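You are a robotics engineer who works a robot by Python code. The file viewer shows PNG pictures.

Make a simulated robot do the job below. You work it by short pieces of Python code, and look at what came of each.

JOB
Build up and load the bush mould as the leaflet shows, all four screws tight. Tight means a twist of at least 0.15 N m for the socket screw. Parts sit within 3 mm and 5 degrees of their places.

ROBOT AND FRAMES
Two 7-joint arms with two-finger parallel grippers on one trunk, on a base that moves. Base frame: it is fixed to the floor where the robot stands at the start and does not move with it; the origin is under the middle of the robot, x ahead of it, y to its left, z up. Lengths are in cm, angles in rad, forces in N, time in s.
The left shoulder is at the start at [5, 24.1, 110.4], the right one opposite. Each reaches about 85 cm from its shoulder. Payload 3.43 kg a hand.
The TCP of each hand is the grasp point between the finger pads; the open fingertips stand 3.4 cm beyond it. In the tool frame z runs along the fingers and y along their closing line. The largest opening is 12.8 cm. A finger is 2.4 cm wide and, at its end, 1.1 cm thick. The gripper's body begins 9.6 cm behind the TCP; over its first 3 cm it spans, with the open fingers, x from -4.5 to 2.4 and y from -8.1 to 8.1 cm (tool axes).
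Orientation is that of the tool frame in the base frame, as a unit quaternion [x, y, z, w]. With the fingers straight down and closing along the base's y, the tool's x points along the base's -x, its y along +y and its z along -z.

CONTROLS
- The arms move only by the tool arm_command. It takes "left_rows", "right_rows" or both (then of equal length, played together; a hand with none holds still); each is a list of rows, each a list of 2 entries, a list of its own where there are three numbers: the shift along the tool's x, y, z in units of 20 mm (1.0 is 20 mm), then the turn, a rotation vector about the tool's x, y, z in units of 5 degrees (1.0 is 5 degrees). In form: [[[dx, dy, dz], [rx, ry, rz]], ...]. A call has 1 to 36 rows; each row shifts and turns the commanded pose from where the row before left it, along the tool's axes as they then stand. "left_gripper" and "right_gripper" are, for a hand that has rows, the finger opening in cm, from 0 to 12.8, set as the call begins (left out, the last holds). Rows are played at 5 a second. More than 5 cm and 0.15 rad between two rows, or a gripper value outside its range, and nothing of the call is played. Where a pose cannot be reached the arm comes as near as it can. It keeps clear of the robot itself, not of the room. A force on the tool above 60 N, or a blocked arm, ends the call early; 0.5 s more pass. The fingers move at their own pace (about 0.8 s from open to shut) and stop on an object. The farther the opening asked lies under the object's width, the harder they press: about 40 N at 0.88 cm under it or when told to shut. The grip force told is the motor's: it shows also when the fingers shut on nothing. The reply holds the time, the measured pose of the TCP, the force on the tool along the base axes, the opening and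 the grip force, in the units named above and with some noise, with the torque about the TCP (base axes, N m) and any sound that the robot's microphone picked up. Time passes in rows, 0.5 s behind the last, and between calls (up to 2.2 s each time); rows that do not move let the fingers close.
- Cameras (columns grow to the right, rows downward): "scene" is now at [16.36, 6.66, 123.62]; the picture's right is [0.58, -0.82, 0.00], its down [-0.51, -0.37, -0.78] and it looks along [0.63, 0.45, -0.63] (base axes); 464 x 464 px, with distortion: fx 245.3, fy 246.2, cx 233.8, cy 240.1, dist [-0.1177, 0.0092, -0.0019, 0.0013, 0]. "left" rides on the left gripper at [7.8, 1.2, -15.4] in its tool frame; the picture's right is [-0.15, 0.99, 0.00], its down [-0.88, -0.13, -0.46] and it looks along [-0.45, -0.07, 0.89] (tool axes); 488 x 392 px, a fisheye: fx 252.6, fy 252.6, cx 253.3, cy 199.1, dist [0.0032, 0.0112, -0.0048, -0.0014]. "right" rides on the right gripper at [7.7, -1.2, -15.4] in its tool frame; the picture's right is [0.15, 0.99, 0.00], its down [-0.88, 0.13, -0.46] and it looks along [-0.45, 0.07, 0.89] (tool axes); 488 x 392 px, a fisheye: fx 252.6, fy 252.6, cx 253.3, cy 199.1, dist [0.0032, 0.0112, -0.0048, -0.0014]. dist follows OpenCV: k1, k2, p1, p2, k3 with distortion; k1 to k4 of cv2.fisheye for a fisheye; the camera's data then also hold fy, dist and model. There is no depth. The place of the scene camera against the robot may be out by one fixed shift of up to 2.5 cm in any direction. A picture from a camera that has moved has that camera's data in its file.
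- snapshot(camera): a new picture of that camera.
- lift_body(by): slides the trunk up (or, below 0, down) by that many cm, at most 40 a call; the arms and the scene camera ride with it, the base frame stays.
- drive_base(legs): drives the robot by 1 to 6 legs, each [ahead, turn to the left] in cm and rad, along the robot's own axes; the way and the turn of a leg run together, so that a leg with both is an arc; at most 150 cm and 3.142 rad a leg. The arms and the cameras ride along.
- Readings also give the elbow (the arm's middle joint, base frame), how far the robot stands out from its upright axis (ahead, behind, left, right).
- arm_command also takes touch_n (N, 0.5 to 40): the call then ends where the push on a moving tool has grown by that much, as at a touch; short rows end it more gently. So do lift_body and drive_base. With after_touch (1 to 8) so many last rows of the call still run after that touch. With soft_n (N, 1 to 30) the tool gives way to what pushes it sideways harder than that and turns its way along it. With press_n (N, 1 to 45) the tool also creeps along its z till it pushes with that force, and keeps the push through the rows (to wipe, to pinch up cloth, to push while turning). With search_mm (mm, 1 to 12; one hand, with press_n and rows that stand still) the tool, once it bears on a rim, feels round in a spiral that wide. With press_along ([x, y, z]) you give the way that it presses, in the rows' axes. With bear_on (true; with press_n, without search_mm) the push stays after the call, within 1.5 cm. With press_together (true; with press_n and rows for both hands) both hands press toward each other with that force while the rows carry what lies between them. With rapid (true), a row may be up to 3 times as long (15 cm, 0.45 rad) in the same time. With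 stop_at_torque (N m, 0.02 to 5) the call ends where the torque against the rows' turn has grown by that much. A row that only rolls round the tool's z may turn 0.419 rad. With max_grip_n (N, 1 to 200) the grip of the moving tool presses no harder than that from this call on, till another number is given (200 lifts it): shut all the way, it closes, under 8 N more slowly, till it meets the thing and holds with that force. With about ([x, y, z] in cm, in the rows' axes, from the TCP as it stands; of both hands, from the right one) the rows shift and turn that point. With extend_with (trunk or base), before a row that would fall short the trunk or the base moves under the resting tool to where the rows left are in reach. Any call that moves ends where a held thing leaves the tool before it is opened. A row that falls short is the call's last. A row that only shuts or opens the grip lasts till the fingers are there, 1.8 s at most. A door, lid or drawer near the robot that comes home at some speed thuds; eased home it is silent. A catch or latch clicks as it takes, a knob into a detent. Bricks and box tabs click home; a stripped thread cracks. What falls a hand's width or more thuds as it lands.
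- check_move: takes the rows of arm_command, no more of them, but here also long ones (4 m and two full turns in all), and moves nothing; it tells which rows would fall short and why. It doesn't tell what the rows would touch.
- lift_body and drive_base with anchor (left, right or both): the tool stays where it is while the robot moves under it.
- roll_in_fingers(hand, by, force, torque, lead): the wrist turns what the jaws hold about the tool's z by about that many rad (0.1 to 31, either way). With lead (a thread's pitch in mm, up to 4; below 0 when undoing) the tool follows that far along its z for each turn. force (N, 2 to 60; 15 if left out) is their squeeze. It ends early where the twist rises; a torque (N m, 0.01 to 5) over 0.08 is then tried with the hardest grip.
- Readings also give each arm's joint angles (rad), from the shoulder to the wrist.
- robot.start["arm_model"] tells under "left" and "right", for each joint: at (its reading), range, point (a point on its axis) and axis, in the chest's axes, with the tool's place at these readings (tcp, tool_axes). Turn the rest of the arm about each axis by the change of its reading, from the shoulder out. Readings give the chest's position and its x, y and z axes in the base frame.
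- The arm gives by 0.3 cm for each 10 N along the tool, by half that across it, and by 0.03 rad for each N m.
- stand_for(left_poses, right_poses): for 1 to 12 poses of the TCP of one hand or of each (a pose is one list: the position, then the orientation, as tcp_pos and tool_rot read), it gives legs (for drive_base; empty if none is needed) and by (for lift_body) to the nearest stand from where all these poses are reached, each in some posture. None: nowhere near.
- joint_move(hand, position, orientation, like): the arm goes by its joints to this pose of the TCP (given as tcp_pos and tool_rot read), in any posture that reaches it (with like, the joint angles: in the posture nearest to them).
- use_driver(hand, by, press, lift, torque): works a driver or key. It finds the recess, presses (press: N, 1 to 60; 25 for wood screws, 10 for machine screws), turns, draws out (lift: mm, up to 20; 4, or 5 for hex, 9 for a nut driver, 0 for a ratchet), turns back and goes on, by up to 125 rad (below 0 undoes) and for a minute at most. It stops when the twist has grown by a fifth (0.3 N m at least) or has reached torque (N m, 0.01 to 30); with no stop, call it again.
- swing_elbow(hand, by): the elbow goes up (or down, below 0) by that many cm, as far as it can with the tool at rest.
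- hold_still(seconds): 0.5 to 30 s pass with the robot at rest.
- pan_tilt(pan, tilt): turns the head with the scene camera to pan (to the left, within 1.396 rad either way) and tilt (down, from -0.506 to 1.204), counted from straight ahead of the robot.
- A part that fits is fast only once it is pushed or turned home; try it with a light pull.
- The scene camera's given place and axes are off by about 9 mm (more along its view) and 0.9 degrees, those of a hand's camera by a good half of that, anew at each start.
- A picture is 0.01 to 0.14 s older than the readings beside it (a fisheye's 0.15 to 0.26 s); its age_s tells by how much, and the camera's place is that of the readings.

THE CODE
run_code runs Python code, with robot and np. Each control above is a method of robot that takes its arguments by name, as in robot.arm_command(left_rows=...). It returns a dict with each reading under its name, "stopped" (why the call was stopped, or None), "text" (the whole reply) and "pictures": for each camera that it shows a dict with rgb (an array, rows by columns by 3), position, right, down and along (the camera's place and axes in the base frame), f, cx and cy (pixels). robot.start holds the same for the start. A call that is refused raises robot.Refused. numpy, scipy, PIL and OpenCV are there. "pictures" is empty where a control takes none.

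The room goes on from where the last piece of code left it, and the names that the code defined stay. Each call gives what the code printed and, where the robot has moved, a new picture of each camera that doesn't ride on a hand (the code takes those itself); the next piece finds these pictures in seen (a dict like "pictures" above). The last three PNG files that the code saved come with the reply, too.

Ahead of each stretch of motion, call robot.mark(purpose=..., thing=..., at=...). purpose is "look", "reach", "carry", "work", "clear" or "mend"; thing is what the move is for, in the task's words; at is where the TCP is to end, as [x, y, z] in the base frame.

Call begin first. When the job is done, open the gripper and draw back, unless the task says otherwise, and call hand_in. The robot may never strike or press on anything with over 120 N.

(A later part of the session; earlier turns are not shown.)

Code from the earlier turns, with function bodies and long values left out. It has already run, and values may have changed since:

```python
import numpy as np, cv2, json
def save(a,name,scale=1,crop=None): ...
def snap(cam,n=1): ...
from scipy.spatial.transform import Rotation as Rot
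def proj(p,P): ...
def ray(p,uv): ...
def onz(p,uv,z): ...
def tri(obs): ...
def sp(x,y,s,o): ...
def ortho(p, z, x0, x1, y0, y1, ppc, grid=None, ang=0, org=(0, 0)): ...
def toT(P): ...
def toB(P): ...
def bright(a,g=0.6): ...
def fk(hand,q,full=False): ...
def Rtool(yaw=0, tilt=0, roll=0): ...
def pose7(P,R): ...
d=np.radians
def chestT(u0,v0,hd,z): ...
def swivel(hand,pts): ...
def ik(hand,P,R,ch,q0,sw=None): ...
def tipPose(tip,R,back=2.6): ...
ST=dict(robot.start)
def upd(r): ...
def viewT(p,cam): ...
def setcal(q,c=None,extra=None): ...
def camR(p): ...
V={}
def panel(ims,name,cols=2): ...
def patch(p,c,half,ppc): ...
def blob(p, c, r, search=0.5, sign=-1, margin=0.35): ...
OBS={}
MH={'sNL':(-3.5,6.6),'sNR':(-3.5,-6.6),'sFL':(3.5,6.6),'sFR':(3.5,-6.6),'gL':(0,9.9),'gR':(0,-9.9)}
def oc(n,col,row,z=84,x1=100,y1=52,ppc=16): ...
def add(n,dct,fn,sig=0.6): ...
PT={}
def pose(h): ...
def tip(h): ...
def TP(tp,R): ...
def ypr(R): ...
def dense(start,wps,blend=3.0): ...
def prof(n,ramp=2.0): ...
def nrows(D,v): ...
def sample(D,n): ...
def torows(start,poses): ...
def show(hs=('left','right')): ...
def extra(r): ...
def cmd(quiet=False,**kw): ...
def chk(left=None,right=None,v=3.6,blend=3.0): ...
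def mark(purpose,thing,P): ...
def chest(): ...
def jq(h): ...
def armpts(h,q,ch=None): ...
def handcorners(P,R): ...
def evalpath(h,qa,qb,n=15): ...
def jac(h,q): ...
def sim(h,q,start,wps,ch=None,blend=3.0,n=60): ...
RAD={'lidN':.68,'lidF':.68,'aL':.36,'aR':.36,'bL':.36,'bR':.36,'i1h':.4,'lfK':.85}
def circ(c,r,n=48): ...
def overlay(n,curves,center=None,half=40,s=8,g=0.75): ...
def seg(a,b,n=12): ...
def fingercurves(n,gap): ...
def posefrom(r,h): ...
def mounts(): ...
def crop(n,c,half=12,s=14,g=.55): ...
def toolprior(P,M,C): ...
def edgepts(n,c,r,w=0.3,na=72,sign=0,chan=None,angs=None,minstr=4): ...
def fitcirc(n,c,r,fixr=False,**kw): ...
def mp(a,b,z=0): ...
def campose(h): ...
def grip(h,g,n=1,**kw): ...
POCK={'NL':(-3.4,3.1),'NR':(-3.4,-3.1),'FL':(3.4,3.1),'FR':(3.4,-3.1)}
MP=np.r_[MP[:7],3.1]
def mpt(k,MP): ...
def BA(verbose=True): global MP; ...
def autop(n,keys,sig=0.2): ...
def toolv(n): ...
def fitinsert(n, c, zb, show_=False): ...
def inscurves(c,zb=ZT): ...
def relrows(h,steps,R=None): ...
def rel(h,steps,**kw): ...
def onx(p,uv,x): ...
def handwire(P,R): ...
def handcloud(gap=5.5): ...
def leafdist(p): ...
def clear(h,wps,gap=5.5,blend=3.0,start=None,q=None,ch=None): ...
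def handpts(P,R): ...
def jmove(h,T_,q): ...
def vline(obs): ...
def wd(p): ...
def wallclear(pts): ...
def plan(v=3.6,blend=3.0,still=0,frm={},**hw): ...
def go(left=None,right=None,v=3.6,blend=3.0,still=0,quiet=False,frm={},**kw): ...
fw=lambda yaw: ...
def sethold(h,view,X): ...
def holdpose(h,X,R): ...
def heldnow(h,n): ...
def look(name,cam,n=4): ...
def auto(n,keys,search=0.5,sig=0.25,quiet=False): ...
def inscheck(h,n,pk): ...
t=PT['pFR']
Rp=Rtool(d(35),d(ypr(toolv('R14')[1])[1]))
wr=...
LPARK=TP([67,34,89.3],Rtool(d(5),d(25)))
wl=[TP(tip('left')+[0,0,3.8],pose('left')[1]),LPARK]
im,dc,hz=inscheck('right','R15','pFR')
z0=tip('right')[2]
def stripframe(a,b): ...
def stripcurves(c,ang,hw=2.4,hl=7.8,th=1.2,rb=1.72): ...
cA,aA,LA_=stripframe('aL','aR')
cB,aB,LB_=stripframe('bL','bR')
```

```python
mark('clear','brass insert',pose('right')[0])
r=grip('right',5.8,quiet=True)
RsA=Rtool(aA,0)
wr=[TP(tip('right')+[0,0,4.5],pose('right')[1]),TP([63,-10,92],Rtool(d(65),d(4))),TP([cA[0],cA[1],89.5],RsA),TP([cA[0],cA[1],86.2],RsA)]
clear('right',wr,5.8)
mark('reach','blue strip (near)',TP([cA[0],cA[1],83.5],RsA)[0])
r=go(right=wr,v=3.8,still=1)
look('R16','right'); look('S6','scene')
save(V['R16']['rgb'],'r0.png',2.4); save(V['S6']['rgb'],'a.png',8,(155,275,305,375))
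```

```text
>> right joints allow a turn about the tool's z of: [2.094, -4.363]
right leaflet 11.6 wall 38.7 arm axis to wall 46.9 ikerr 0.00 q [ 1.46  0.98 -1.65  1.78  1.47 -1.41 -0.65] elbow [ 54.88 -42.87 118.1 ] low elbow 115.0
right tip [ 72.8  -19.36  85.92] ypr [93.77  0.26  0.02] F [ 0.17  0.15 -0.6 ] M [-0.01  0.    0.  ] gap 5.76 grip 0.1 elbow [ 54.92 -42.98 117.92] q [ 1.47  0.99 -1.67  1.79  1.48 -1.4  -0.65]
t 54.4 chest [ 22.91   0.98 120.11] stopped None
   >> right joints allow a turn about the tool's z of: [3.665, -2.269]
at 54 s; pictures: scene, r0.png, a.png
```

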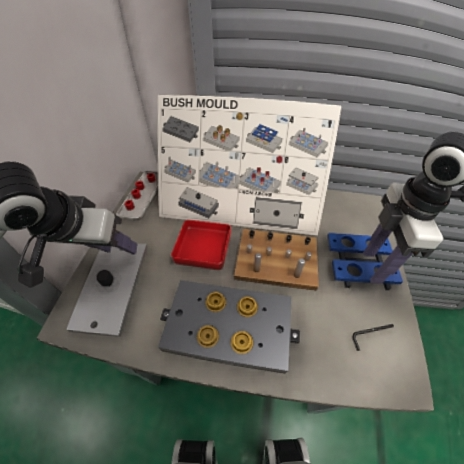

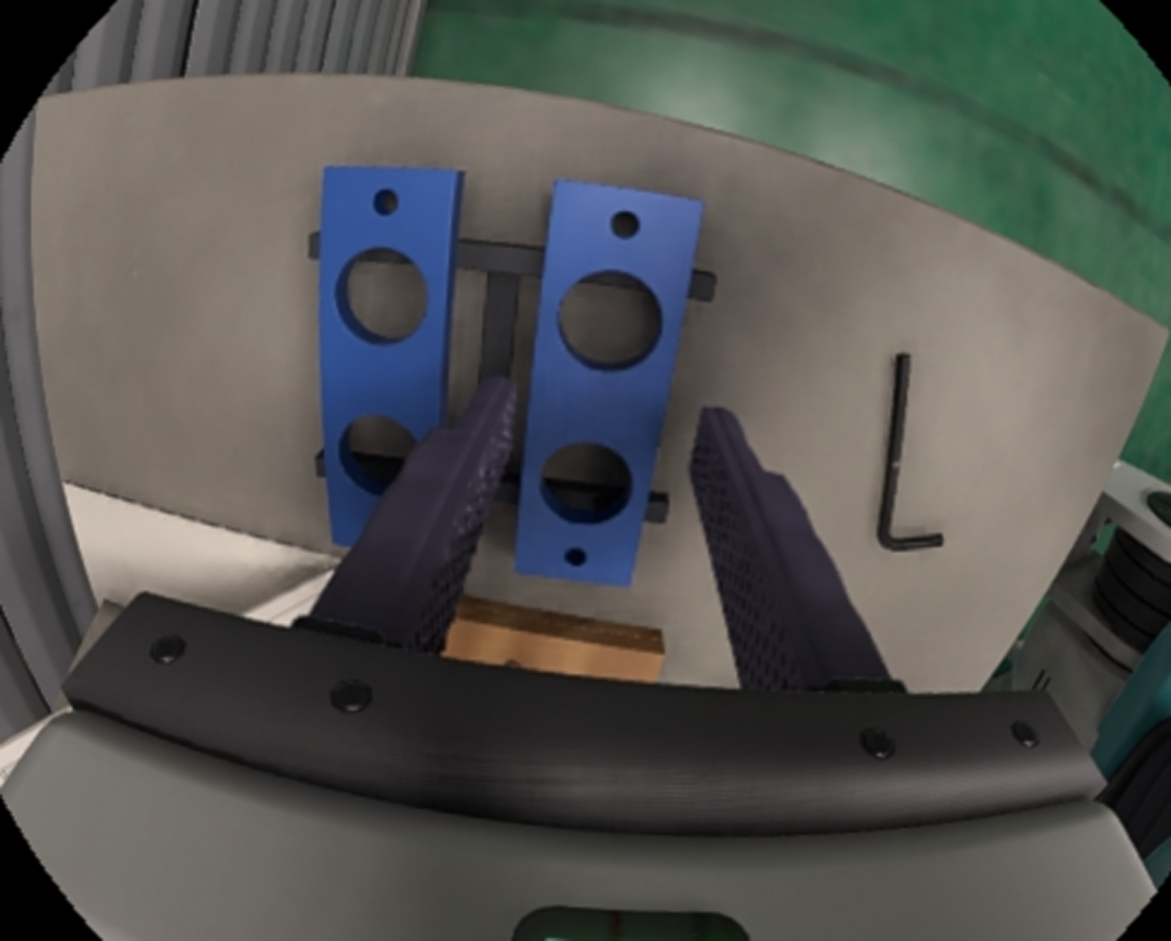

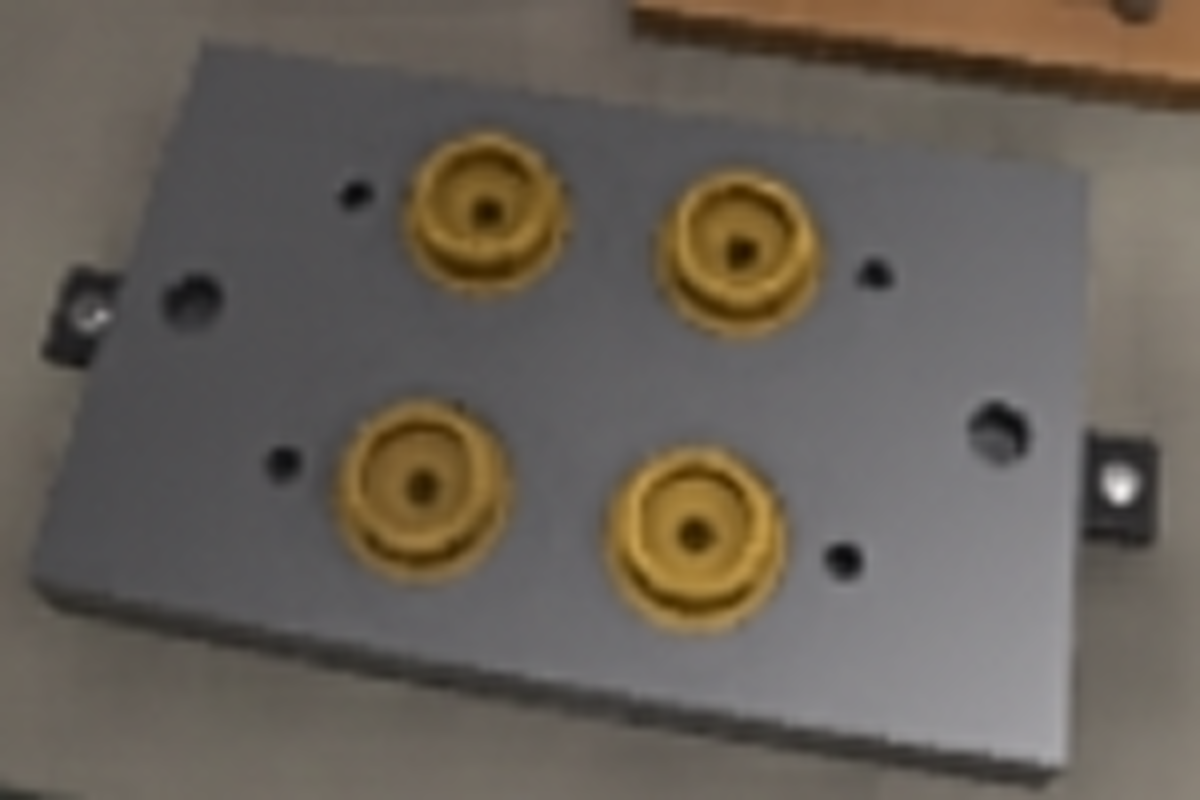

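```python
blue=lambda s:s[...,2]
def autobig(n,keys,sig=.15):
    for k in keys:
        c=PT[k]; f=fitcirc(n,c,1.745,sign=1,chan=blue,fixr=True)
        if f and f[1]>45 and f[2]<.03: OBS[n,k]=(proj(V[n],[f[0][0],f[0][1],c[2]])[0],sig); print(n,k,'off',f[0][:2]-c[:2],f[1:])
        else: print(n,k,'no',f)
ev=lambda a:np.array([np.cos(a),np.sin(a),0])
PT.update(A1=cA+3.1*ev(aA),A2=cA-3.1*ev(aA),B1=cB+3.1*ev(aB),B2=cB-3.1*ev(aB))
autobig('R16',['A1','A2','B2']); autobig('R7',['A1','B1','B2']); autobig('R12',['A1','B1','B2']); autobig('R15',['A1','B1']); autobig('S2',['A1','A2','B1','B2'])
auto('R16',['aL','aR','bR']); add('R16',dict(keyL=(903,354),keyS=(943,540),tFR=(1169,329)),lambda c,r:sp(c,r,2.4,(0,0)),0.6)
for k in POCK:
    PT['h'+k]=PT['p'+k]+[0,0,.25]; RAD['h'+k]=.4
auto('S6',['h'+k for k in POCK]+[k for k in MH if k[0]!='p'],search=.3,quiet=True); auto('R15',['hNL','hNR'],search=.3); auto('L7',['hNL','hNR'],search=.3); auto('L8',['hNL','hNR'],search=.3)
dd=BA(['R16','S6'])
cA,aA,_=stripframe('aL','aR'); print(cA,np.degrees(aA),stripframe('A1','A2'),PT['hNL'],PT['hNR'])
P,R=toolv('R16'); print(P+3.4*R[:,2],ypr(R))
```

```text
R16 A1 off [ 0.12 -0.15] (72, 0.01)
R16 A2 off [ 0.11 -0.1 ] (72, 0.013)
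R16 B2 off [ 0.02 -0.11] (72, 0.007)
R7 A1 off [0. 0.] (72, 0.01)
R7 B1 off [0.01 0.01] (72, 0.006)
R7 B2 off [0.01 0.01] (72, 0.007)
R12 A1 off [0.01 0.01] (72, 0.006)
R12 B1 off [0.01 0.01] (72, 0.007)
R12 B2 off [0.01 0.  ] (72, 0.009)
R15 A1 off [0.   0.03] (72, 0.011)
R15 B1 off [0.   0.01] (72, 0.011)
S2 A1 off [0.01 0.02] (72, 0.02)
S2 A2 off [-0.01 -0.01] (72, 0.015)
S2 B1 no (array([ 80.73, -15.64,   1.74]), 72, 0.035)
S2 B2 off [-0.01  0.  ] (72, 0.024)
R16 aL off [ 0.12 -0.19] r 0.42 con -72 rms 2.2 
R16 aR off [ 0.08 -0.07] r 0.45 con -92 rms 5.1 
R16 bR off [ 0.03 -0.07] r 0.44 con -66 rms 3.7 
R15 hNL off [-0.05 -0.03] r 0.41 con -39 rms 5.8 REJECTED
R15 hNR off [-0.03  0.02] r 0.42 con -39 rms 3.8 
L7 hNL off [-0.05  0.01] r 0.37 con -122 rms 4.0 
L7 hNR off [-0.04  0.02] r 0.36 con -137 rms 4.1 
L8 hNL off [-0.04  0.02] r 0.38 con -114 rms 4.2 
L8 hNR off [-0.04  0.04] r 0.36 con -130 rms 3.9 
scene0 [-0.62 -0.19  1.75] [ 0.27 -0.19  0.72] sd [0.15 0.19 0.17] [0.13 0.12 0.1 ]
scene [-0.7  -0.37  1.86] [ 0.29 -0.18  0.74] sd [0.09 0.13 0.14] [0.12 0.09 0.08]
left [ 0.01  0.56 -0.79] [-0.    0.01  0.22] sd [0.03 0.09 0.11] [0.09 0.07 0.06]
right [0.1  0.1  0.76] [-0.08 -0.17  0.04] sd [0.03 0.08 0.12] [0.08 0.06 0.05]
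mould [56.906, 9.219, 85.25, -0.002, 3.392, 6.393, 9.582, 3.098] sd [0.06 0.03 0.13 0.   0.01 0.01 0.02 0.01]
R16 9 rms 0.28 extra [ 0.06  0.11 -0.11] [-0.02 -0.02 -0.02] {}
S6 8 rms 0.18 extra [-0.    0.    0.01] [ 0.   -0.    0.01] {}
[ 72.99 -19.33  84.36] 93.71551400271352 (array([ 73.  , -19.33,  84.34]), np.float64(1.6362424078602629), np.float64(6.209193091929745)) [53.48 12.34 85.5 ] [53.48  6.15 85.48]
[ 72.67 -19.42  86.02] [93.73  0.38 -0.01]
at 54 s; pictures: none, as the robot has not moved
```

```python
RsA=Rtool(aA,0)
r=go(right=[TP([cA[0],cA[1],85.0],RsA),TP([cA[0],cA[1],83.55],RsA)],v=1.0,frm={'right':'R16'},touch_n=8)
r=grip('right',0,max_grip_n=30)
look('R17','right'); auto('R17',['bR']); autobig('R17',['B2']); add_=None
def fitstrip(n,c,ang):
    o=[]
    for s,rr in ((3.1,1.745),(-3.1,1.745),(6.39,.43),(-6.39,.43)):
        x=np.array(c)+s*ev(ang); f=fitcirc(n,x,rr,sign=1,chan=blue,fixr=True,w=.3 if rr>1 else .22,na=72 if rr>1 else 32)
        if f and f[2]<.03 and f[1]>(35 if rr>1 else 22): o.append((s,f[0][:2]))
    s=np.array([a for a,b in o]); X=np.array([b for a,b in o]); A=np.stack([np.ones_like(s),s],1); k=np.linalg.lstsq(A,X,rcond=None)[0]
    print('  strip holes',len(o),'scale %.4f'%np.linalg.norm(k[1]),'res',np.abs(A@k-X).max().round(3))
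    return np.r_[k[0],c[2]],np.arctan2(k[1,1],k[1,0]),np.linalg.norm(k[1])
dd=BA(['R17'])
c,a,sc=fitstrip('R17',cA,aA); P,R=toolv('R17'); print(c,np.degrees(a),P+3.4*R[:,2],ypr(R))
save(V['R17']['rgb'],'r0.png',2)
```

```text
right tip [ 73.14 -19.38  83.55] ypr [93.68 -0.35 -0.09] F [ 0.19 -0.08  0.9 ] M [-0.01  0.02 -0.01] gap 5.76 grip 0.1 elbow [ 55.2  -42.57 116.96] q [ 1.43  0.96 -1.68  1.75  1.44 -1.36 -0.66]
t 56.0 chest [ 22.9    0.97 120.11] stopped None
   >> right joints allow a turn about the tool's z of: [3.665, -2.269]
right tip [ 73.15 -19.39  83.55] ypr [93.68 -0.35 -0.09] F [0.02 0.32 0.  ] M [0.02 0.02 0.  ] gap 4.74 grip 28.0 elbow [ 55.2  -42.57 116.96] q [ 1.43  0.96 -1.68  1.75  1.44 -1.36 -0.66]
t 56.8 chest [ 22.91   0.97 120.11] stopped None
   >> right joints allow a turn about the tool's z of: [3.665, -2.269]
R17 bR off [0.03 0.09] r 0.45 con -66 rms 3.9 
R17 B2 off [0.02 0.08] (72, 0.006)
scene0 [-0.62 -0.19  1.76] [ 0.27 -0.19  0.72] sd [0.15 0.19 0.17] [0.13 0.12 0.1 ]
scene [-0.7  -0.36  1.87] [ 0.29 -0.18  0.74] sd [0.09 0.13 0.13] [0.12 0.09 0.08]
left [ 0.01  0.55 -0.78] [-0.01  0.01  0.22] sd [0.03 0.08 0.11] [0.09 0.07 0.06]
right [0.11 0.09 0.77] [-0.08 -0.17  0.04] sd [0.02 0.08 0.11] [0.08 0.06 0.05]
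mould [56.904, 9.22, 85.244, -0.002, 3.392, 6.392, 9.581, 3.098] sd [0.05 0.03 0.13 0.   0.01 0.01 0.02 0.01]
R17 2 rms 0.03 extra [ 0.04 -0.05 -0.02] [0.02 0.   0.02] {}
  strip holes 4 scale 1.0007 res 0.003
[ 73.11 -19.32  84.36] 93.74531941604012 [ 73.07 -19.37  83.37] [93.77 -0.25 -0.05]
at 57 s; pictures: scene, r0.png
```

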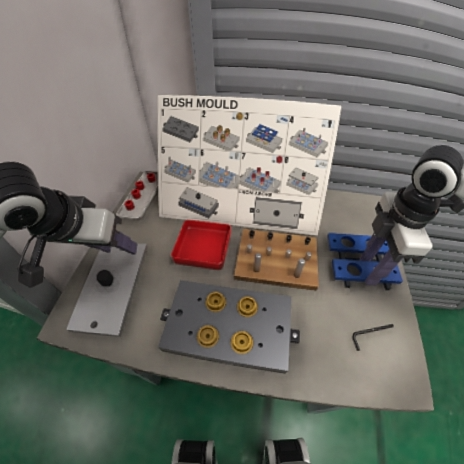

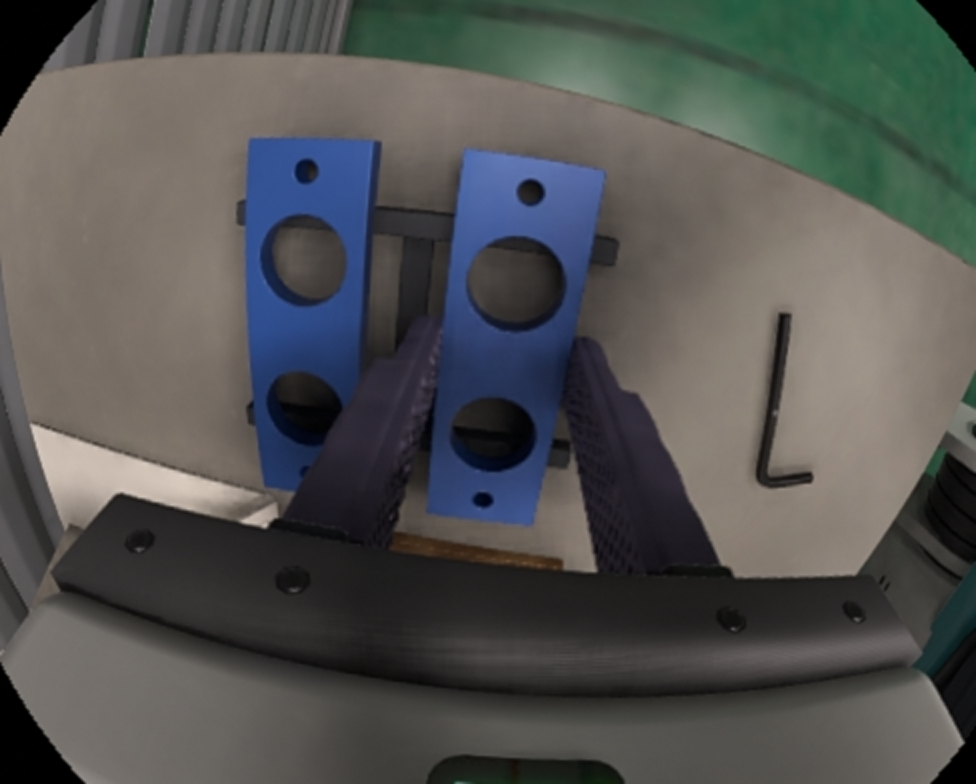

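```python
def Rz(a): return Rot.from_euler('z',a).as_matrix()
sethold('right','R17',c); Rg=toolv('R17')[1]; angM=np.pi/2+MP[3]; Rp=Rz(angM-a)@Rg; SANG=a-np.radians(ypr(Rg)[0])
t=mp(MP[4],0)
wr=[holdpose('right',[72.5,-19.3,88.2],Rg),holdpose('right',[62,-13,89.2],Rp),holdpose('right',[t[0],t[1]-1,89.2],Rp),holdpose('right',[t[0],t[1],88.15],Rp)]
clear('right',wr,4.7)
mark('carry','blue strip onto the far inserts',holdpose('right',[t[0],t[1],86.3],Rp)[0])
r=go(right=wr,v=3.5,still=1,frm={'right':'R17'})
look('R18','right'); save(V['R18']['rgb'],'r0.png',2.4)
```

```text
right leaflet 11.3 wall 36.1 arm axis to wall 41.2 ikerr 0.00 q [ 1.46  0.2  -1.64  1.74  1.45 -1.5   0.16] elbow [ 62.89 -20.57 116.54] low elbow 116.8
right tip [60.55  9.21 87.26] ypr [89.8  -0.41 -0.  ] F [-0.67 -0.05 -1.5 ] M [ 0.02 -0.04 -0.01] gap 4.74 grip 28.1 elbow [ 62.8  -20.55 116.22] q [ 1.44  0.2  -1.63  1.73  1.43 -1.51  0.15]
t 60.3 chest [ 22.93   1.04 120.46] stopped None
   >> right joints allow a turn about the tool's z of: [2.967, -3.142]
at 60 s; pictures: scene, r0.png
```

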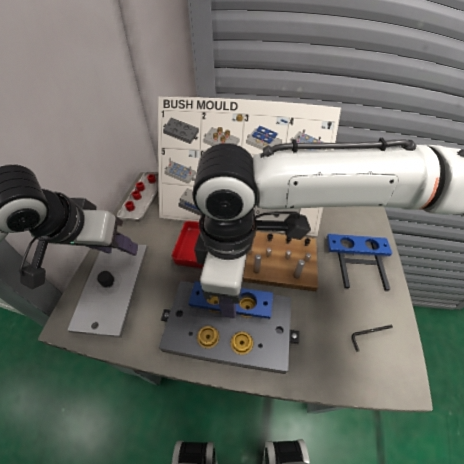

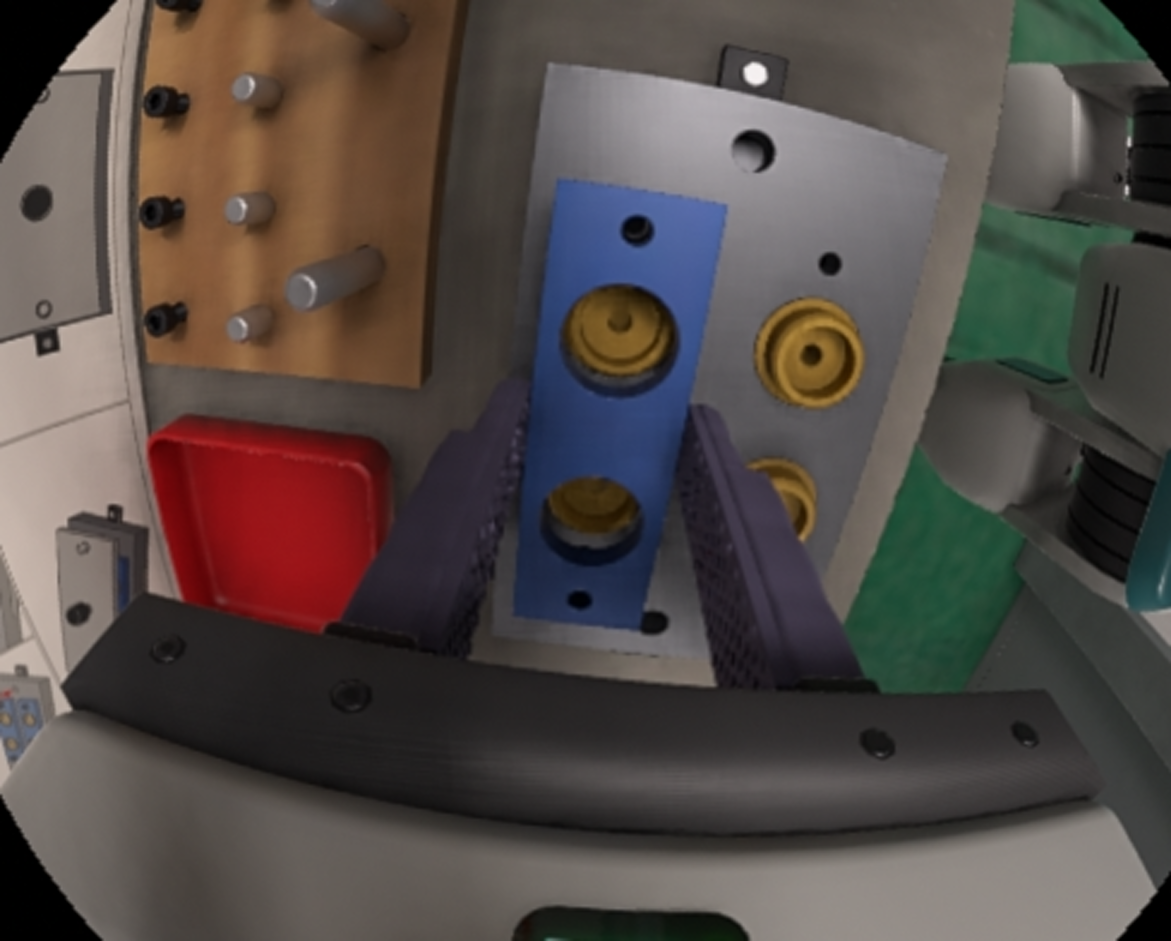

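```python
auto('R18',['sNR','gR','hNR','lfK'],search=.5)
add('R18',dict(c3=(241,89),c2=(236,209),c1=(237,329),g1=(302,291),s3=(155,102),s2=(151,213),s1=(156,321),lfL=(47,342),wFL=(420,386)),lambda c,r:sp(c,r,2.4,(0,0)),0.5)
# the pocket rim round the near right insert
f=fitcirc('R18',PT['pNR'],2.0,sign=-1,chan=lambda s:(s[...,0]+s[...,1])/2-s[...,2],fixr=False); print(f,PT['pNR'])
dd=BA(['R18'])
X=heldnow('right','R18'); P,R=toolv('R18'); print('tip',P+3.4*R[:,2],ypr(R),'held',X)
c,a,sc=fitstrip('R18',X,SANG+np.radians(ypr(R)[0])); t=mp(MP[4],0); print(c,np.degrees(a),'target',t,np.degrees(angM),'corr',t[:2]-c[:2])
for k in ('hFL','hFR'): print(k,PT[k])
print(fitinsert('R18',PT['pFR'],83.72))
panel([overlay('R18',stripcurves(c,a,2.36,7.6,1.0,1.745)[:2]+[circ(PT['pFR']+[0,0,1.28],1.27),circ(PT['pFL']+[0,0,1.28],1.27),circ(PT['pNR']+[0,0,1.28],1.27),circ(PT['gL'],.71),circ(PT['gR'],.71)],half=110,s=5)],'a.png',1)
```

```text
R18 sNR off [0.14 0.03] r 0.40 con -102 rms 3.8 
R18 gR off [0.17 0.1 ] r 0.76 con -133 rms 15.9 
R18 hNR off [0.14 0.  ] r 0.39 con -75 rms 5.5 
R18 lfK off [-0.27  0.37] r 1.15 con -162 rms 16.8 REJECTED
(array([53.62,  6.16,  2.  ]), 72, 0.009) [53.51  6.13 85.24]
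scene0 [-0.64 -0.17  1.79] [ 0.29 -0.18  0.72] sd [0.15 0.19 0.17] [0.13 0.12 0.1 ]
scene [-0.71 -0.34  1.9 ] [ 0.31 -0.17  0.74] sd [0.09 0.13 0.13] [0.12 0.09 0.08]
left [ 0.01  0.55 -0.76] [-0.01  0.02  0.22] sd [0.03 0.08 0.11] [0.09 0.07 0.06]
right [0.11 0.09 0.79] [-0.09 -0.18  0.06] sd [0.02 0.08 0.11] [0.08 0.06 0.05]
mould [56.92, 9.228, 85.225, -0.002, 3.392, 6.391, 9.575, 3.097] sd [0.05 0.03 0.13 0.   0.01 0.01 0.02 0.01]
R18 12 rms 0.33 extra [ 0.12 -0.03 -0.02] [-0.01  0.    0.1 ] {}
tip [60.35  9.18 87.21] [89.88 -0.31  0.06] held [60.4   9.23 88.19]
  strip holes 4 scale 1.0003 res 0.008
[60.38  9.23 88.19] 89.78131795769045 target [60.31  9.22 85.23] 89.87930636083301 corr [-0.07 -0.01]
hFL [60.28 12.31 85.52]
hFR [60.27  6.11 85.52]
{'hole': array([60.31,  6.11]), 'inner far': (array([60.34,  6.03,  1.31]), 39, 0.008), 'outer far': (array([60.35,  6.01,  1.65]), 40, 0.017), 'foot near': None}
at 60 s; pictures: a.png
```

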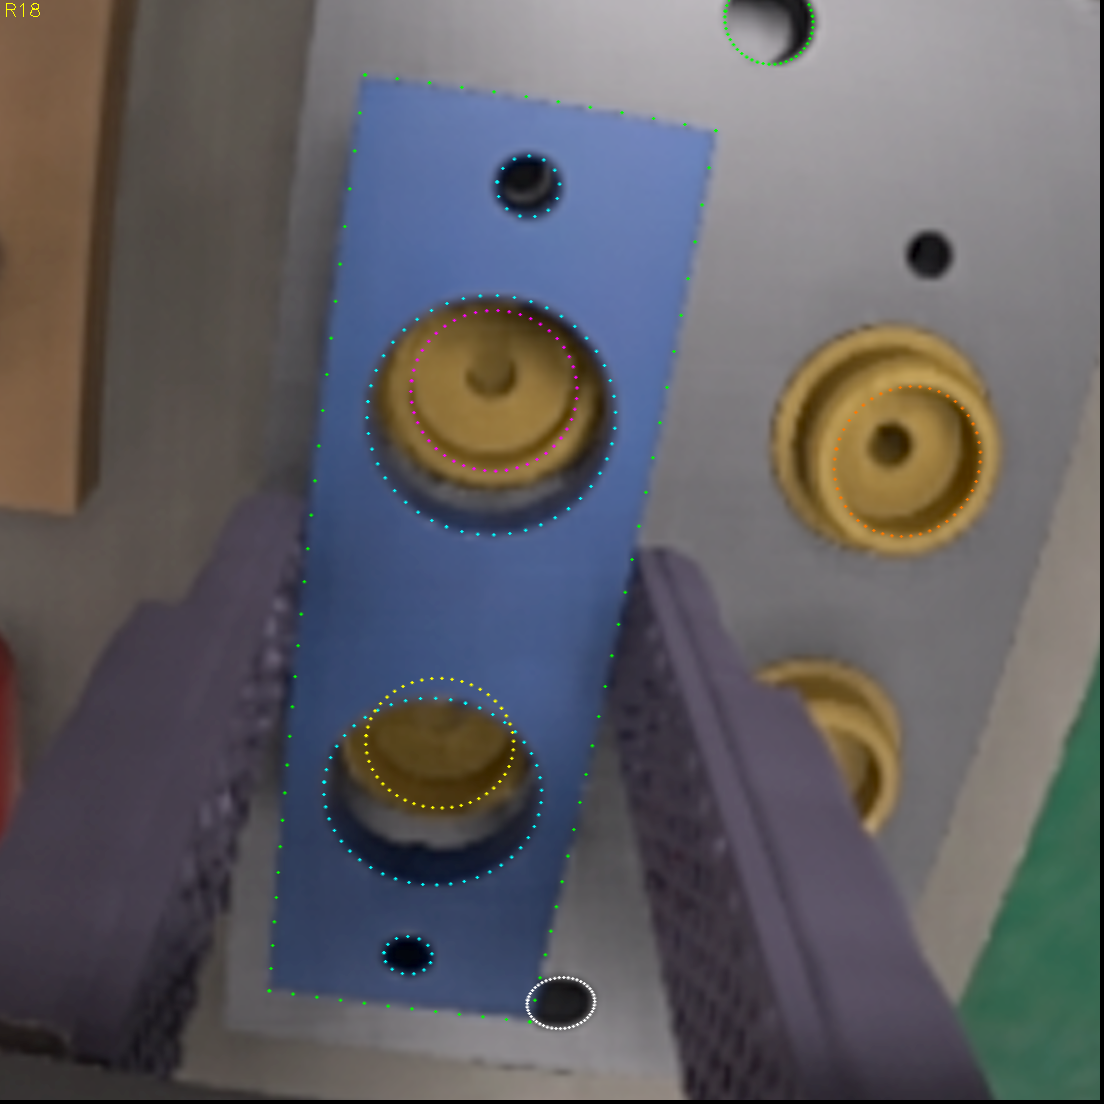

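```python
def relrows(h,steps,R=None):
    R=pose(h)[1] if R is None else R; out=[]
    for s in steps:
        s=np.array(s,float); w=np.radians(s[3:6]) if len(s)>3 else np.zeros(3)
        out.append([[float(x) for x in R.T@s[:3]/2],[float(x) for x in R.T@w/np.radians(5)]])
    return out
z0=tip('right')[2]
r=rel('right',[[-.06,-.01,-.3,0,0,.1]]+[[0,0,-.3]]*5+[[0,0,-.15]]*2,touch_n=7)
print('sunk',z0-tip('right')[2])
look('R19','right'); auto('R19',['sNR','gR','hNR','hFR'],search=.4); dd=BA(['R19'])
X=heldnow('right','R19'); P,R=toolv('R19'); print('tip',P+3.4*R[:,2],ypr(R),'held',X)
c,a,sc=fitstrip('R19',X,angM); print(c,np.degrees(a),'corr',t[:2]-c[:2])
save(V['R19']['rgb'],'r0.png',5,(170,40,380,290))
```

```text
right tip [60.35  9.2  85.44] ypr [89.86 -0.32  0.06] F [ 0.66 -1.56  4.3 ] M [0.18 0.16 0.06] gap 4.74 grip 27.4 elbow [ 62.8  -20.55 115.28] q [ 1.41  0.2  -1.65  1.72  1.4  -1.49  0.14]
t 62.0 chest [ 22.9    1.02 120.47] stopped None
   >> right joints allow a turn about the tool's z of: [2.967, -3.142]
sunk 1.820034117188655
R19 sNR off [0.2  0.05] r 0.40 con -100 rms 3.5 
R19 gR off [0.2  0.14] r 0.75 con -147 rms 16.8 
R19 hNR off [0.19 0.01] r 0.39 con -79 rms 5.5 
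R19 hFR off [0.18 0.  ] r 0.41 con -45 rms 5.3 
scene0 [-0.65 -0.16  1.81] [ 0.29 -0.17  0.71] sd [0.15 0.19 0.16] [0.13 0.11 0.1 ]
scene [-0.72 -0.34  1.92] [ 0.31 -0.16  0.74] sd [0.09 0.13 0.13] [0.12 0.09 0.08]
left [-0.    0.54 -0.74] [-0.01  0.03  0.22] sd [0.03 0.08 0.11] [0.09 0.07 0.06]
right [0.12 0.09 0.79] [-0.08 -0.19  0.06] sd [0.02 0.08 0.11] [0.08 0.06 0.05]
mould [56.928, 9.233, 85.207, -0.002, 3.392, 6.391, 9.571, 3.096] sd [0.05 0.03 0.13 0.   0.01 0.01 0.02 0.01]
R19 4 rms 0.26 extra [ 0.11  0.02 -0.15] [0.02 0.01 0.09] {}
tip [60.26  9.19 85.38] [89.95 -0.27  0.26] held [60.31  9.24 86.36]
  strip holes 4 scale 1.0007 res 0.014
[60.29  9.24 86.36] 89.87734406187218 corr [ 0.02 -0.02]
at 62 s; pictures: scene, r0.png
```

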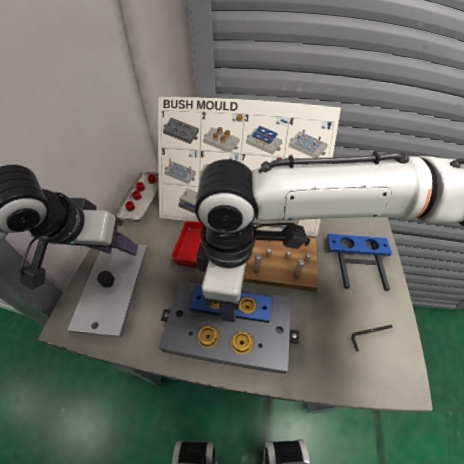

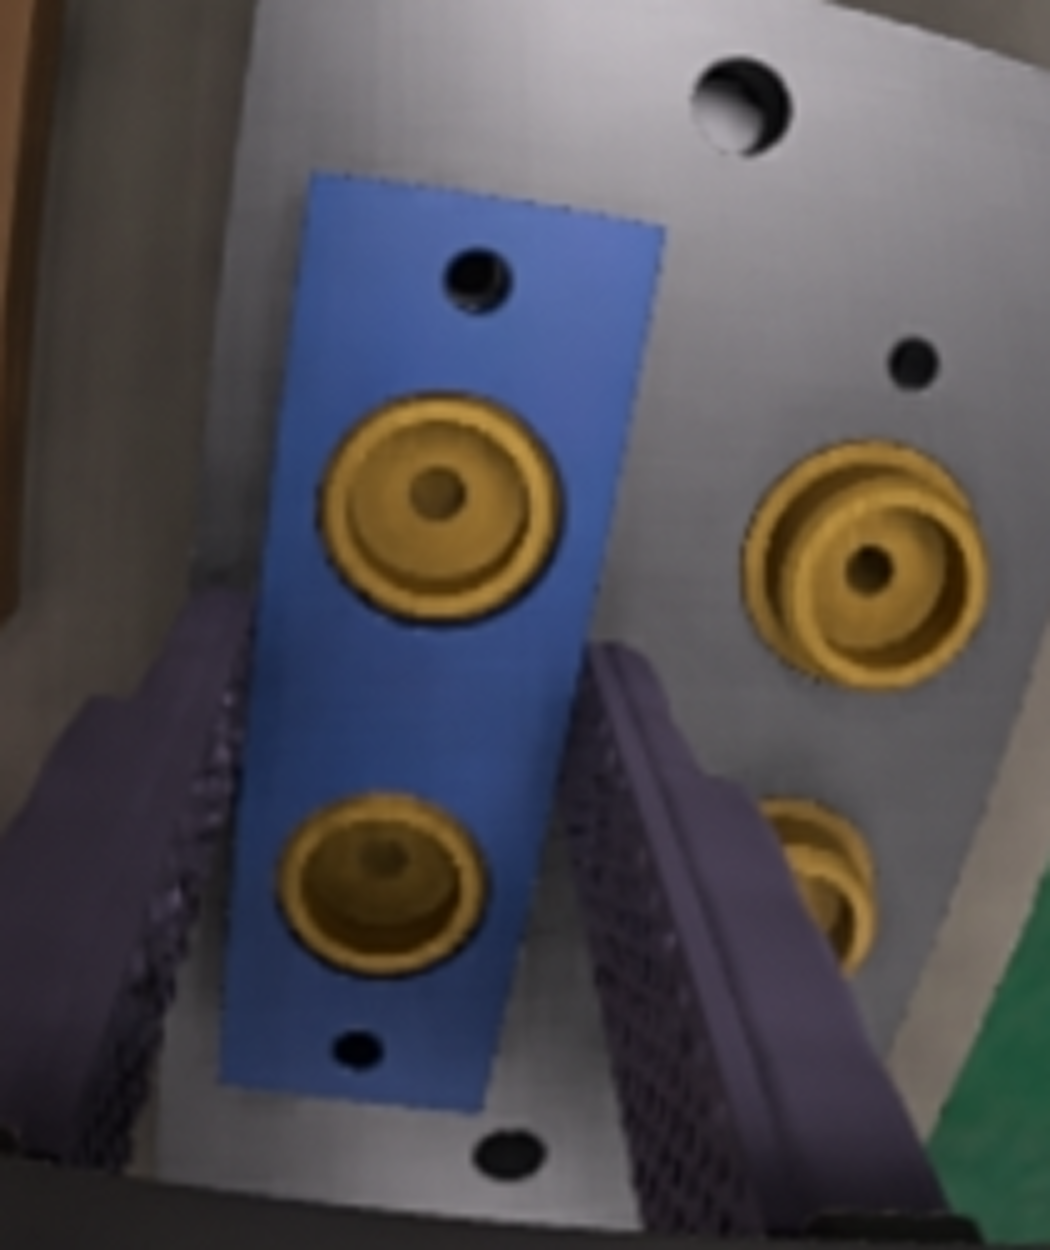

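```python
mark('clear','blue strip',pose('right')[0])
r=rel('right',[[0,0,.18],[0,0,0],[0,0,0]],right_gripper=5.7,quiet=True); print(ST['right_finger_gap'],ST['right_force'])
cB,aB,_=stripframe('bL','bR'); RsB=Rtool(aB,0)
wr=[TP(tip('right')+[0,0,4.5],pose('right')[1]),TP([63.5,-10,91.5],Rtool(d(91),0)),TP([cB[0],cB[1],89.5],RsB),TP([cB[0],cB[1],86],RsB)]
clear('right',wr,5.7)
mark('reach','blue strip (far)',TP([cB[0],cB[1],83.5],RsB)[0])
r=go(right=wr,v=4,still=1)
look('R20','right'); auto('R20',['bL','bR']); autobig('R20',['B1','B2']); dd=BA(['R20'])
cB,aB,_=stripframe('bL','bR'); P,R=toolv('R20'); print(cB,np.degrees(aB),P+3.4*R[:,2],ypr(R))
save(V['R20']['rgb'],'r0.png',2)
```

```text
>> right joints allow a turn about the tool's z of: [2.967, -3.142]
5.67 [0.1, -0.5, 0.7]
right leaflet 8.5 wall 36.1 arm axis to wall 40.7 ikerr 0.00 q [ 1.43  0.79 -1.59  1.38  1.5  -1.44 -0.86] elbow [ 58.32 -38.13 117.18] low elbow 115.4
right tip [ 80.92 -18.73  86.01] ypr [93.52  0.09 -0.35] F [-0.52  0.32  0.4 ] M [ 0.02 -0.01  0.01] gap 5.67 grip 0.2 elbow [ 58.28 -38.54 117.37] q [ 1.44  0.8  -1.6   1.39  1.5  -1.43 -0.85]
t 65.9 chest [ 22.92   1.03 120.41] stopped None
   >> right joints allow a turn about the tool's z of: [3.84, -2.094]
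R20 bL off [ 0.29 -0.15] r 0.42 con -62 rms 2.5 
R20 bR off [0.25 0.01] r 0.45 con -96 rms 4.9 
R20 B1 off [ 0.28 -0.1 ] (72, 0.009)
R20 B2 off [ 0.27 -0.03] (72, 0.008)
scene0 [-0.64 -0.14  1.84] [ 0.3  -0.19  0.71] sd [0.15 0.19 0.16] [0.13 0.11 0.1 ]
scene [-0.72 -0.33  1.96] [ 0.32 -0.18  0.73] sd [0.09 0.13 0.13] [0.12 0.09 0.08]
left [-0.    0.54 -0.71] [-0.01  0.04  0.22] sd [0.03 0.08 0.11] [0.09 0.07 0.06]
right [0.12 0.08 0.82] [-0.11 -0.18  0.05] sd [0.02 0.08 0.11] [0.08 0.06 0.05]
mould [56.945, 9.24, 85.177, -0.002, 3.392, 6.391, 9.571, 3.096] sd [0.04 0.03 0.13 0.   0.01 0.01 0.02 0.01]
R20 4 rms 0.07 extra [ 0.19  0.09 -0.16] [-0.06  0.09 -0.02] {}
[ 81.01 -18.79  84.26] 93.70670878619545 [ 80.81 -18.72  86.17] [93.61  0.31 -0.24]
at 66 s; pictures: scene, r0.png
```

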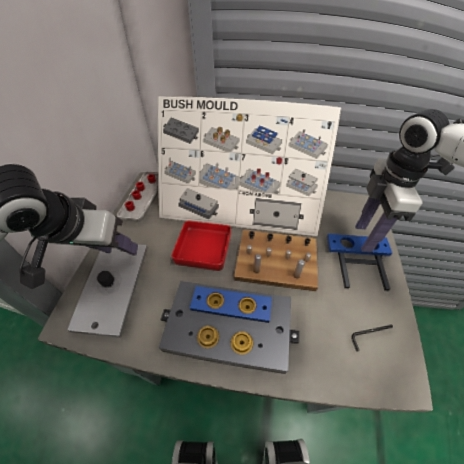

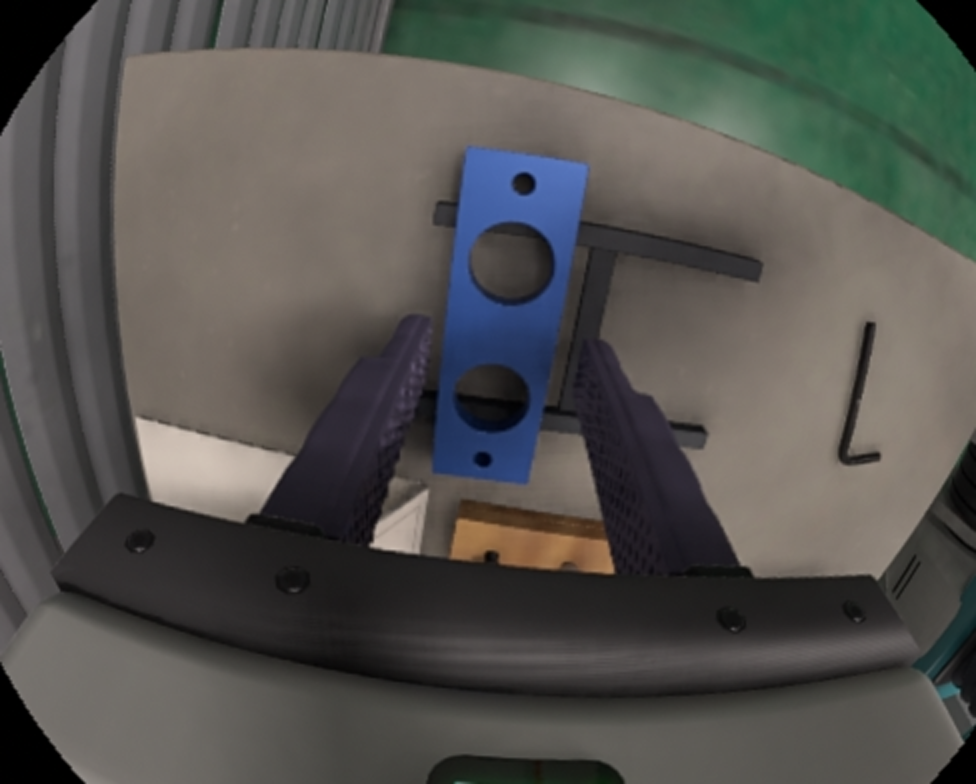

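```python
RsB=Rtool(aB,d(.15))@Rot.from_euler('x',d(0)).as_matrix()
r=go(right=[TP([cB[0]-.04,cB[1],85.0],RsB),TP([cB[0]-.04,cB[1],cB[2]-.82],RsB)],v=1.0,frm={'right':'R20'},touch_n=8,quiet=True)
r=grip('right',0,max_grip_n=30)
look('R21','right')
def localize_from(n,c,ang):
    # a held strip: keep the tool's turn from the picture, take the distance from the holes' spacing
    X=np.array(c,float)
    for i in range(3):
        c2,a2,sc=fitstrip(n,X,ang); p=V[n]['position']; X=p+(c2-p)/sc; ang=a2
    return X,a2
c,a=localize_from('R21',cB,aB); P,R=toolv('R21'); print(c,np.degrees(a),P+3.4*R[:,2],ypr(R))
sethold('right','R21',c); Rg=R; angM=np.pi/2+MP[3]; Rp=Rz(angM-a)@Rg; SANG=a-np.radians(ypr(Rg)[0])
t=mp(-MP[4],0); dz=cB[2]-c[2]
wr=[holdpose('right',[80,-18.8,88.2-dz],Rg),holdpose('right',[57,-12,89.2-dz],Rp),holdpose('right',[t[0],t[1]-1,89.2-dz],Rp),holdpose('right',[t[0],t[1],88.0-dz],Rp)]
clear('right',wr,4.7)
assert 4.5<ST['right_finger_gap']<4.9
mark('carry','blue strip onto the near inserts',holdpose('right',[t[0],t[1],86.3],Rp)[0])
r=go(right=wr,v=3.7,still=1,frm={'right':'R21'})
look('R22','right'); save(V['R22']['rgb'],'r0.png',2.4)
```

```text
>> right joints allow a turn about the tool's z of: [3.84, -2.094]
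right tip [ 81.13 -18.94  83.39] ypr [93.93  0.1   0.06] F [ 0.46 -0.73  1.  ] M [-0.02 -0.01 -0.05] gap 4.76 grip 20.8 elbow [ 58.4  -37.75 116.16] q [ 1.39  0.78 -1.6   1.35  1.48 -1.38 -0.88]
t 68.3 chest [ 22.91   1.03 120.41] stopped None
   >> right joints allow a turn about the tool's z of: [3.84, -2.094]
  strip holes 4 scale 1.0033 res 0.006
  strip holes 4 scale 1.0001 res 0.006
  strip holes 4 scale 0.9999 res 0.006
[ 81.12 -18.73  84.32] 93.75183740322166 [ 81.08 -18.81  83.3 ] [93.92  0.18 -0.  ]
right leaflet 8.1 wall 36.3 arm axis to wall 41.5 ikerr 0.00 q [ 1.39  0.17 -1.62  1.92  1.38 -1.55  0.37] elbow [ 62.54 -19.59 114.81] low elbow 115.2
right tip [53.54  9.03 86.98] ypr [89.96  0.    0.  ] F [ 0.76  0.02 -2.1 ] M [0.   0.01 0.01] gap 4.73 grip 26.9 elbow [ 62.55 -19.67 114.59] q [ 1.4   0.16 -1.63  1.92  1.38 -1.55  0.37]
t 72.0 chest [ 23.05   0.96 120.18] stopped None
   >> right joints allow a turn about the tool's z of: [2.793, -3.316]
at 72 s; pictures: scene, r0.png
```

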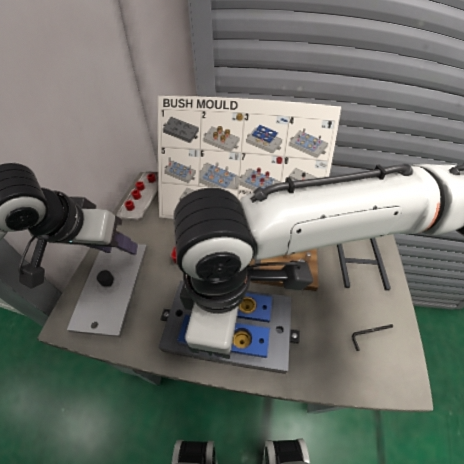

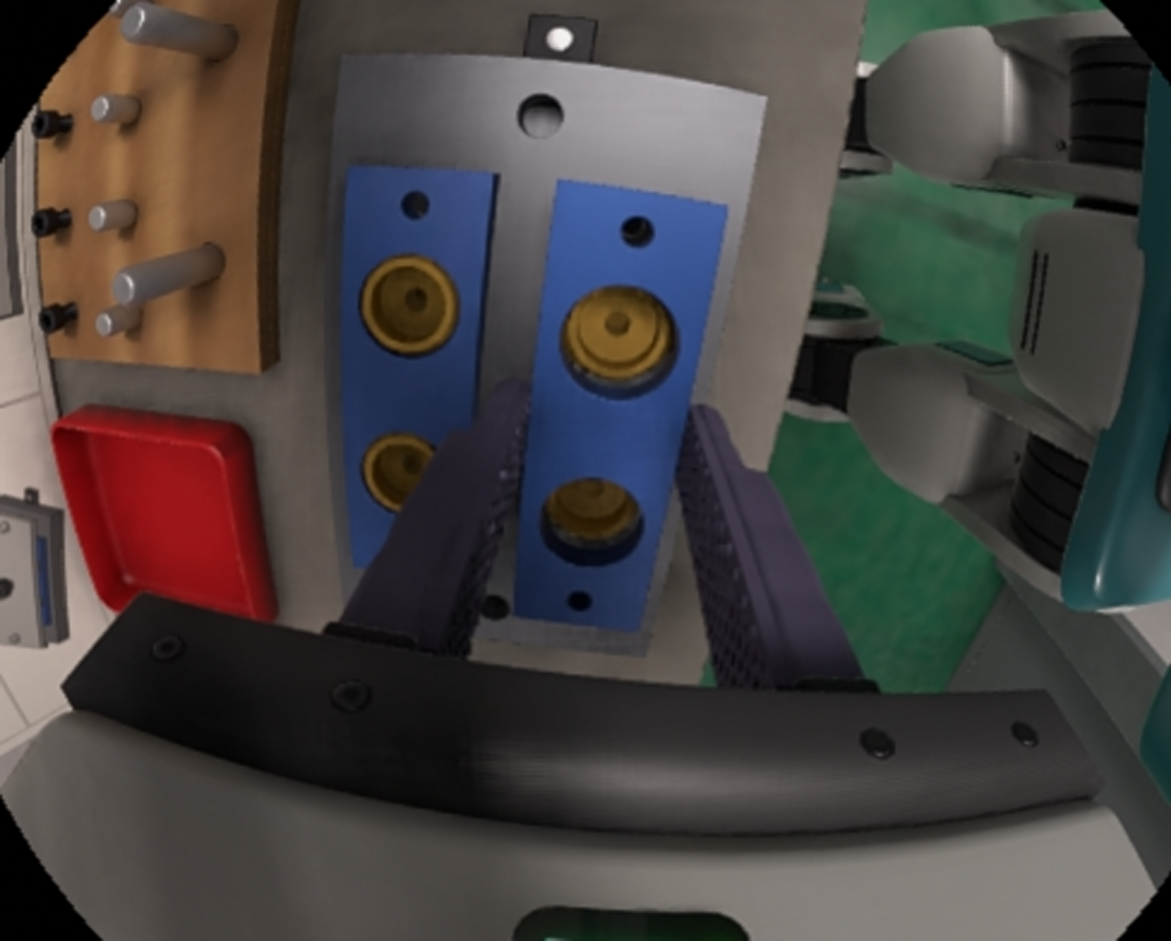

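```python
def autoedge(n,k,r,sig=.2,**kw):
    c=PT[k]; f=fitcirc(n,c,r,fixr=True,na=48,**kw)
    ok=f is not None and f[1]>24 and f[2]<.03
    print(n,k,'edge',None if f is None else (f[0][:2]-c[:2],f[1:]),'' if ok else 'REJECTED')
    if ok: OBS[n,k]=(proj(V[n],[f[0][0],f[0][1],c[2]])[0],sig)
for n in ('R15','R18','R19','R22'): autoedge(n,'gR',.72,sign=1,w=.25)
auto('R22',['gL','hFR'],search=.3); 
add('R22',dict(c3=(101,109),c2=(98,217),c1=(104,325),g1=(125,288),g2=(134,24),s3=(41,123),s2=(39,222),s1=(47,320),wFL=(261,372)),lambda c,r:sp(c,r,2.4,(0,0)),0.5)
dd=BA(['R22'])
X=heldnow('right','R22'); P,R=toolv('R22'); print('tip',P+3.4*R[:,2],ypr(R),'held',X)
c,a=localize_from('R22',X,angM); t=mp(-MP[4],0); print(c,np.degrees(a),'target',t,np.degrees(angM),'corr',t[:2]-c[:2])
print(blob(V['R22'],PT['hNR'],.4,.3)[1],PT['hNR'],blob(V['R22'],PT['hNL'],.4,.3)[1],PT['hNL'])
print('far strip',fitcirc('R22',PT['sFR']+[0,0,1.1],.43,sign=1,chan=blue,w=.2),PT['sFR'])
```

```text
R15 gR edge (array([-0.01, -0.  ]), (48, 0.012)) 
R18 gR edge (array([-0.01, -0.01]), (46, 0.012)) 
R19 gR edge (array([-0.  , -0.01]), (46, 0.011)) 
R22 gR edge (array([0.03, 0.13]), (48, 0.014)) 
R22 gL off [0.04 0.11] r 0.68 con -35 rms 9.3 REJECTED
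R22 hFR off [0.05 0.11] r 0.40 con -23 rms 3.4 REJECTED
scene0 [-0.64 -0.13  1.85] [ 0.3  -0.19  0.72] sd [0.15 0.19 0.16] [0.13 0.11 0.1 ]
scene [-0.72 -0.32  1.96] [ 0.32 -0.18  0.74] sd [0.09 0.13 0.13] [0.11 0.09 0.08]
left [ 0.    0.52 -0.71] [-0.02  0.04  0.23] sd [0.03 0.08 0.11] [0.09 0.07 0.06]
right [0.12 0.07 0.83] [-0.11 -0.18  0.06] sd [0.02 0.08 0.11] [0.08 0.06 0.05]
mould [56.943, 9.244, 85.163, -0.002, 3.392, 6.391, 9.575, 3.097] sd [0.04 0.03 0.13 0.   0.01 0.01 0.01 0.01]
R22 10 rms 0.22 extra [ 0.03 -0.11 -0.02] [ 0.03  0.05 -0.  ] {}
tip [53.46  9.18 86.85] [90.04 -0.02  0.06] held [53.51  9.26 87.87]
  strip holes 4 scale 0.9986 res 0.007
  strip holes 4 scale 1.0000 res 0.007
  strip holes 4 scale 1.0000 res 0.007
[53.49  9.25 87.85] 89.97470441340926 target [53.55  9.25 85.16] 89.8937860662013 corr [0.06 0.  ]
{'xy': array([53.52,  6.12]), 'r': np.float64(0.41632628630174623), 'con': np.float64(-34.82105134293231), 'rms': np.float64(6.3421493786047165)} [53.51  6.16 85.39] {'xy': array([53.43, 12.17]), 'r': np.float64(0.3990736463764983), 'con': np.float64(-20.273710100724834), 'rms': np.float64(5.972683152247099)} [53.51 12.36 85.42]
far strip (array([60.34,  2.84,  0.45]), 72, 0.004) [60.32  2.85 85.16]
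at 72 s; pictures: none, as the robot has not moved
```

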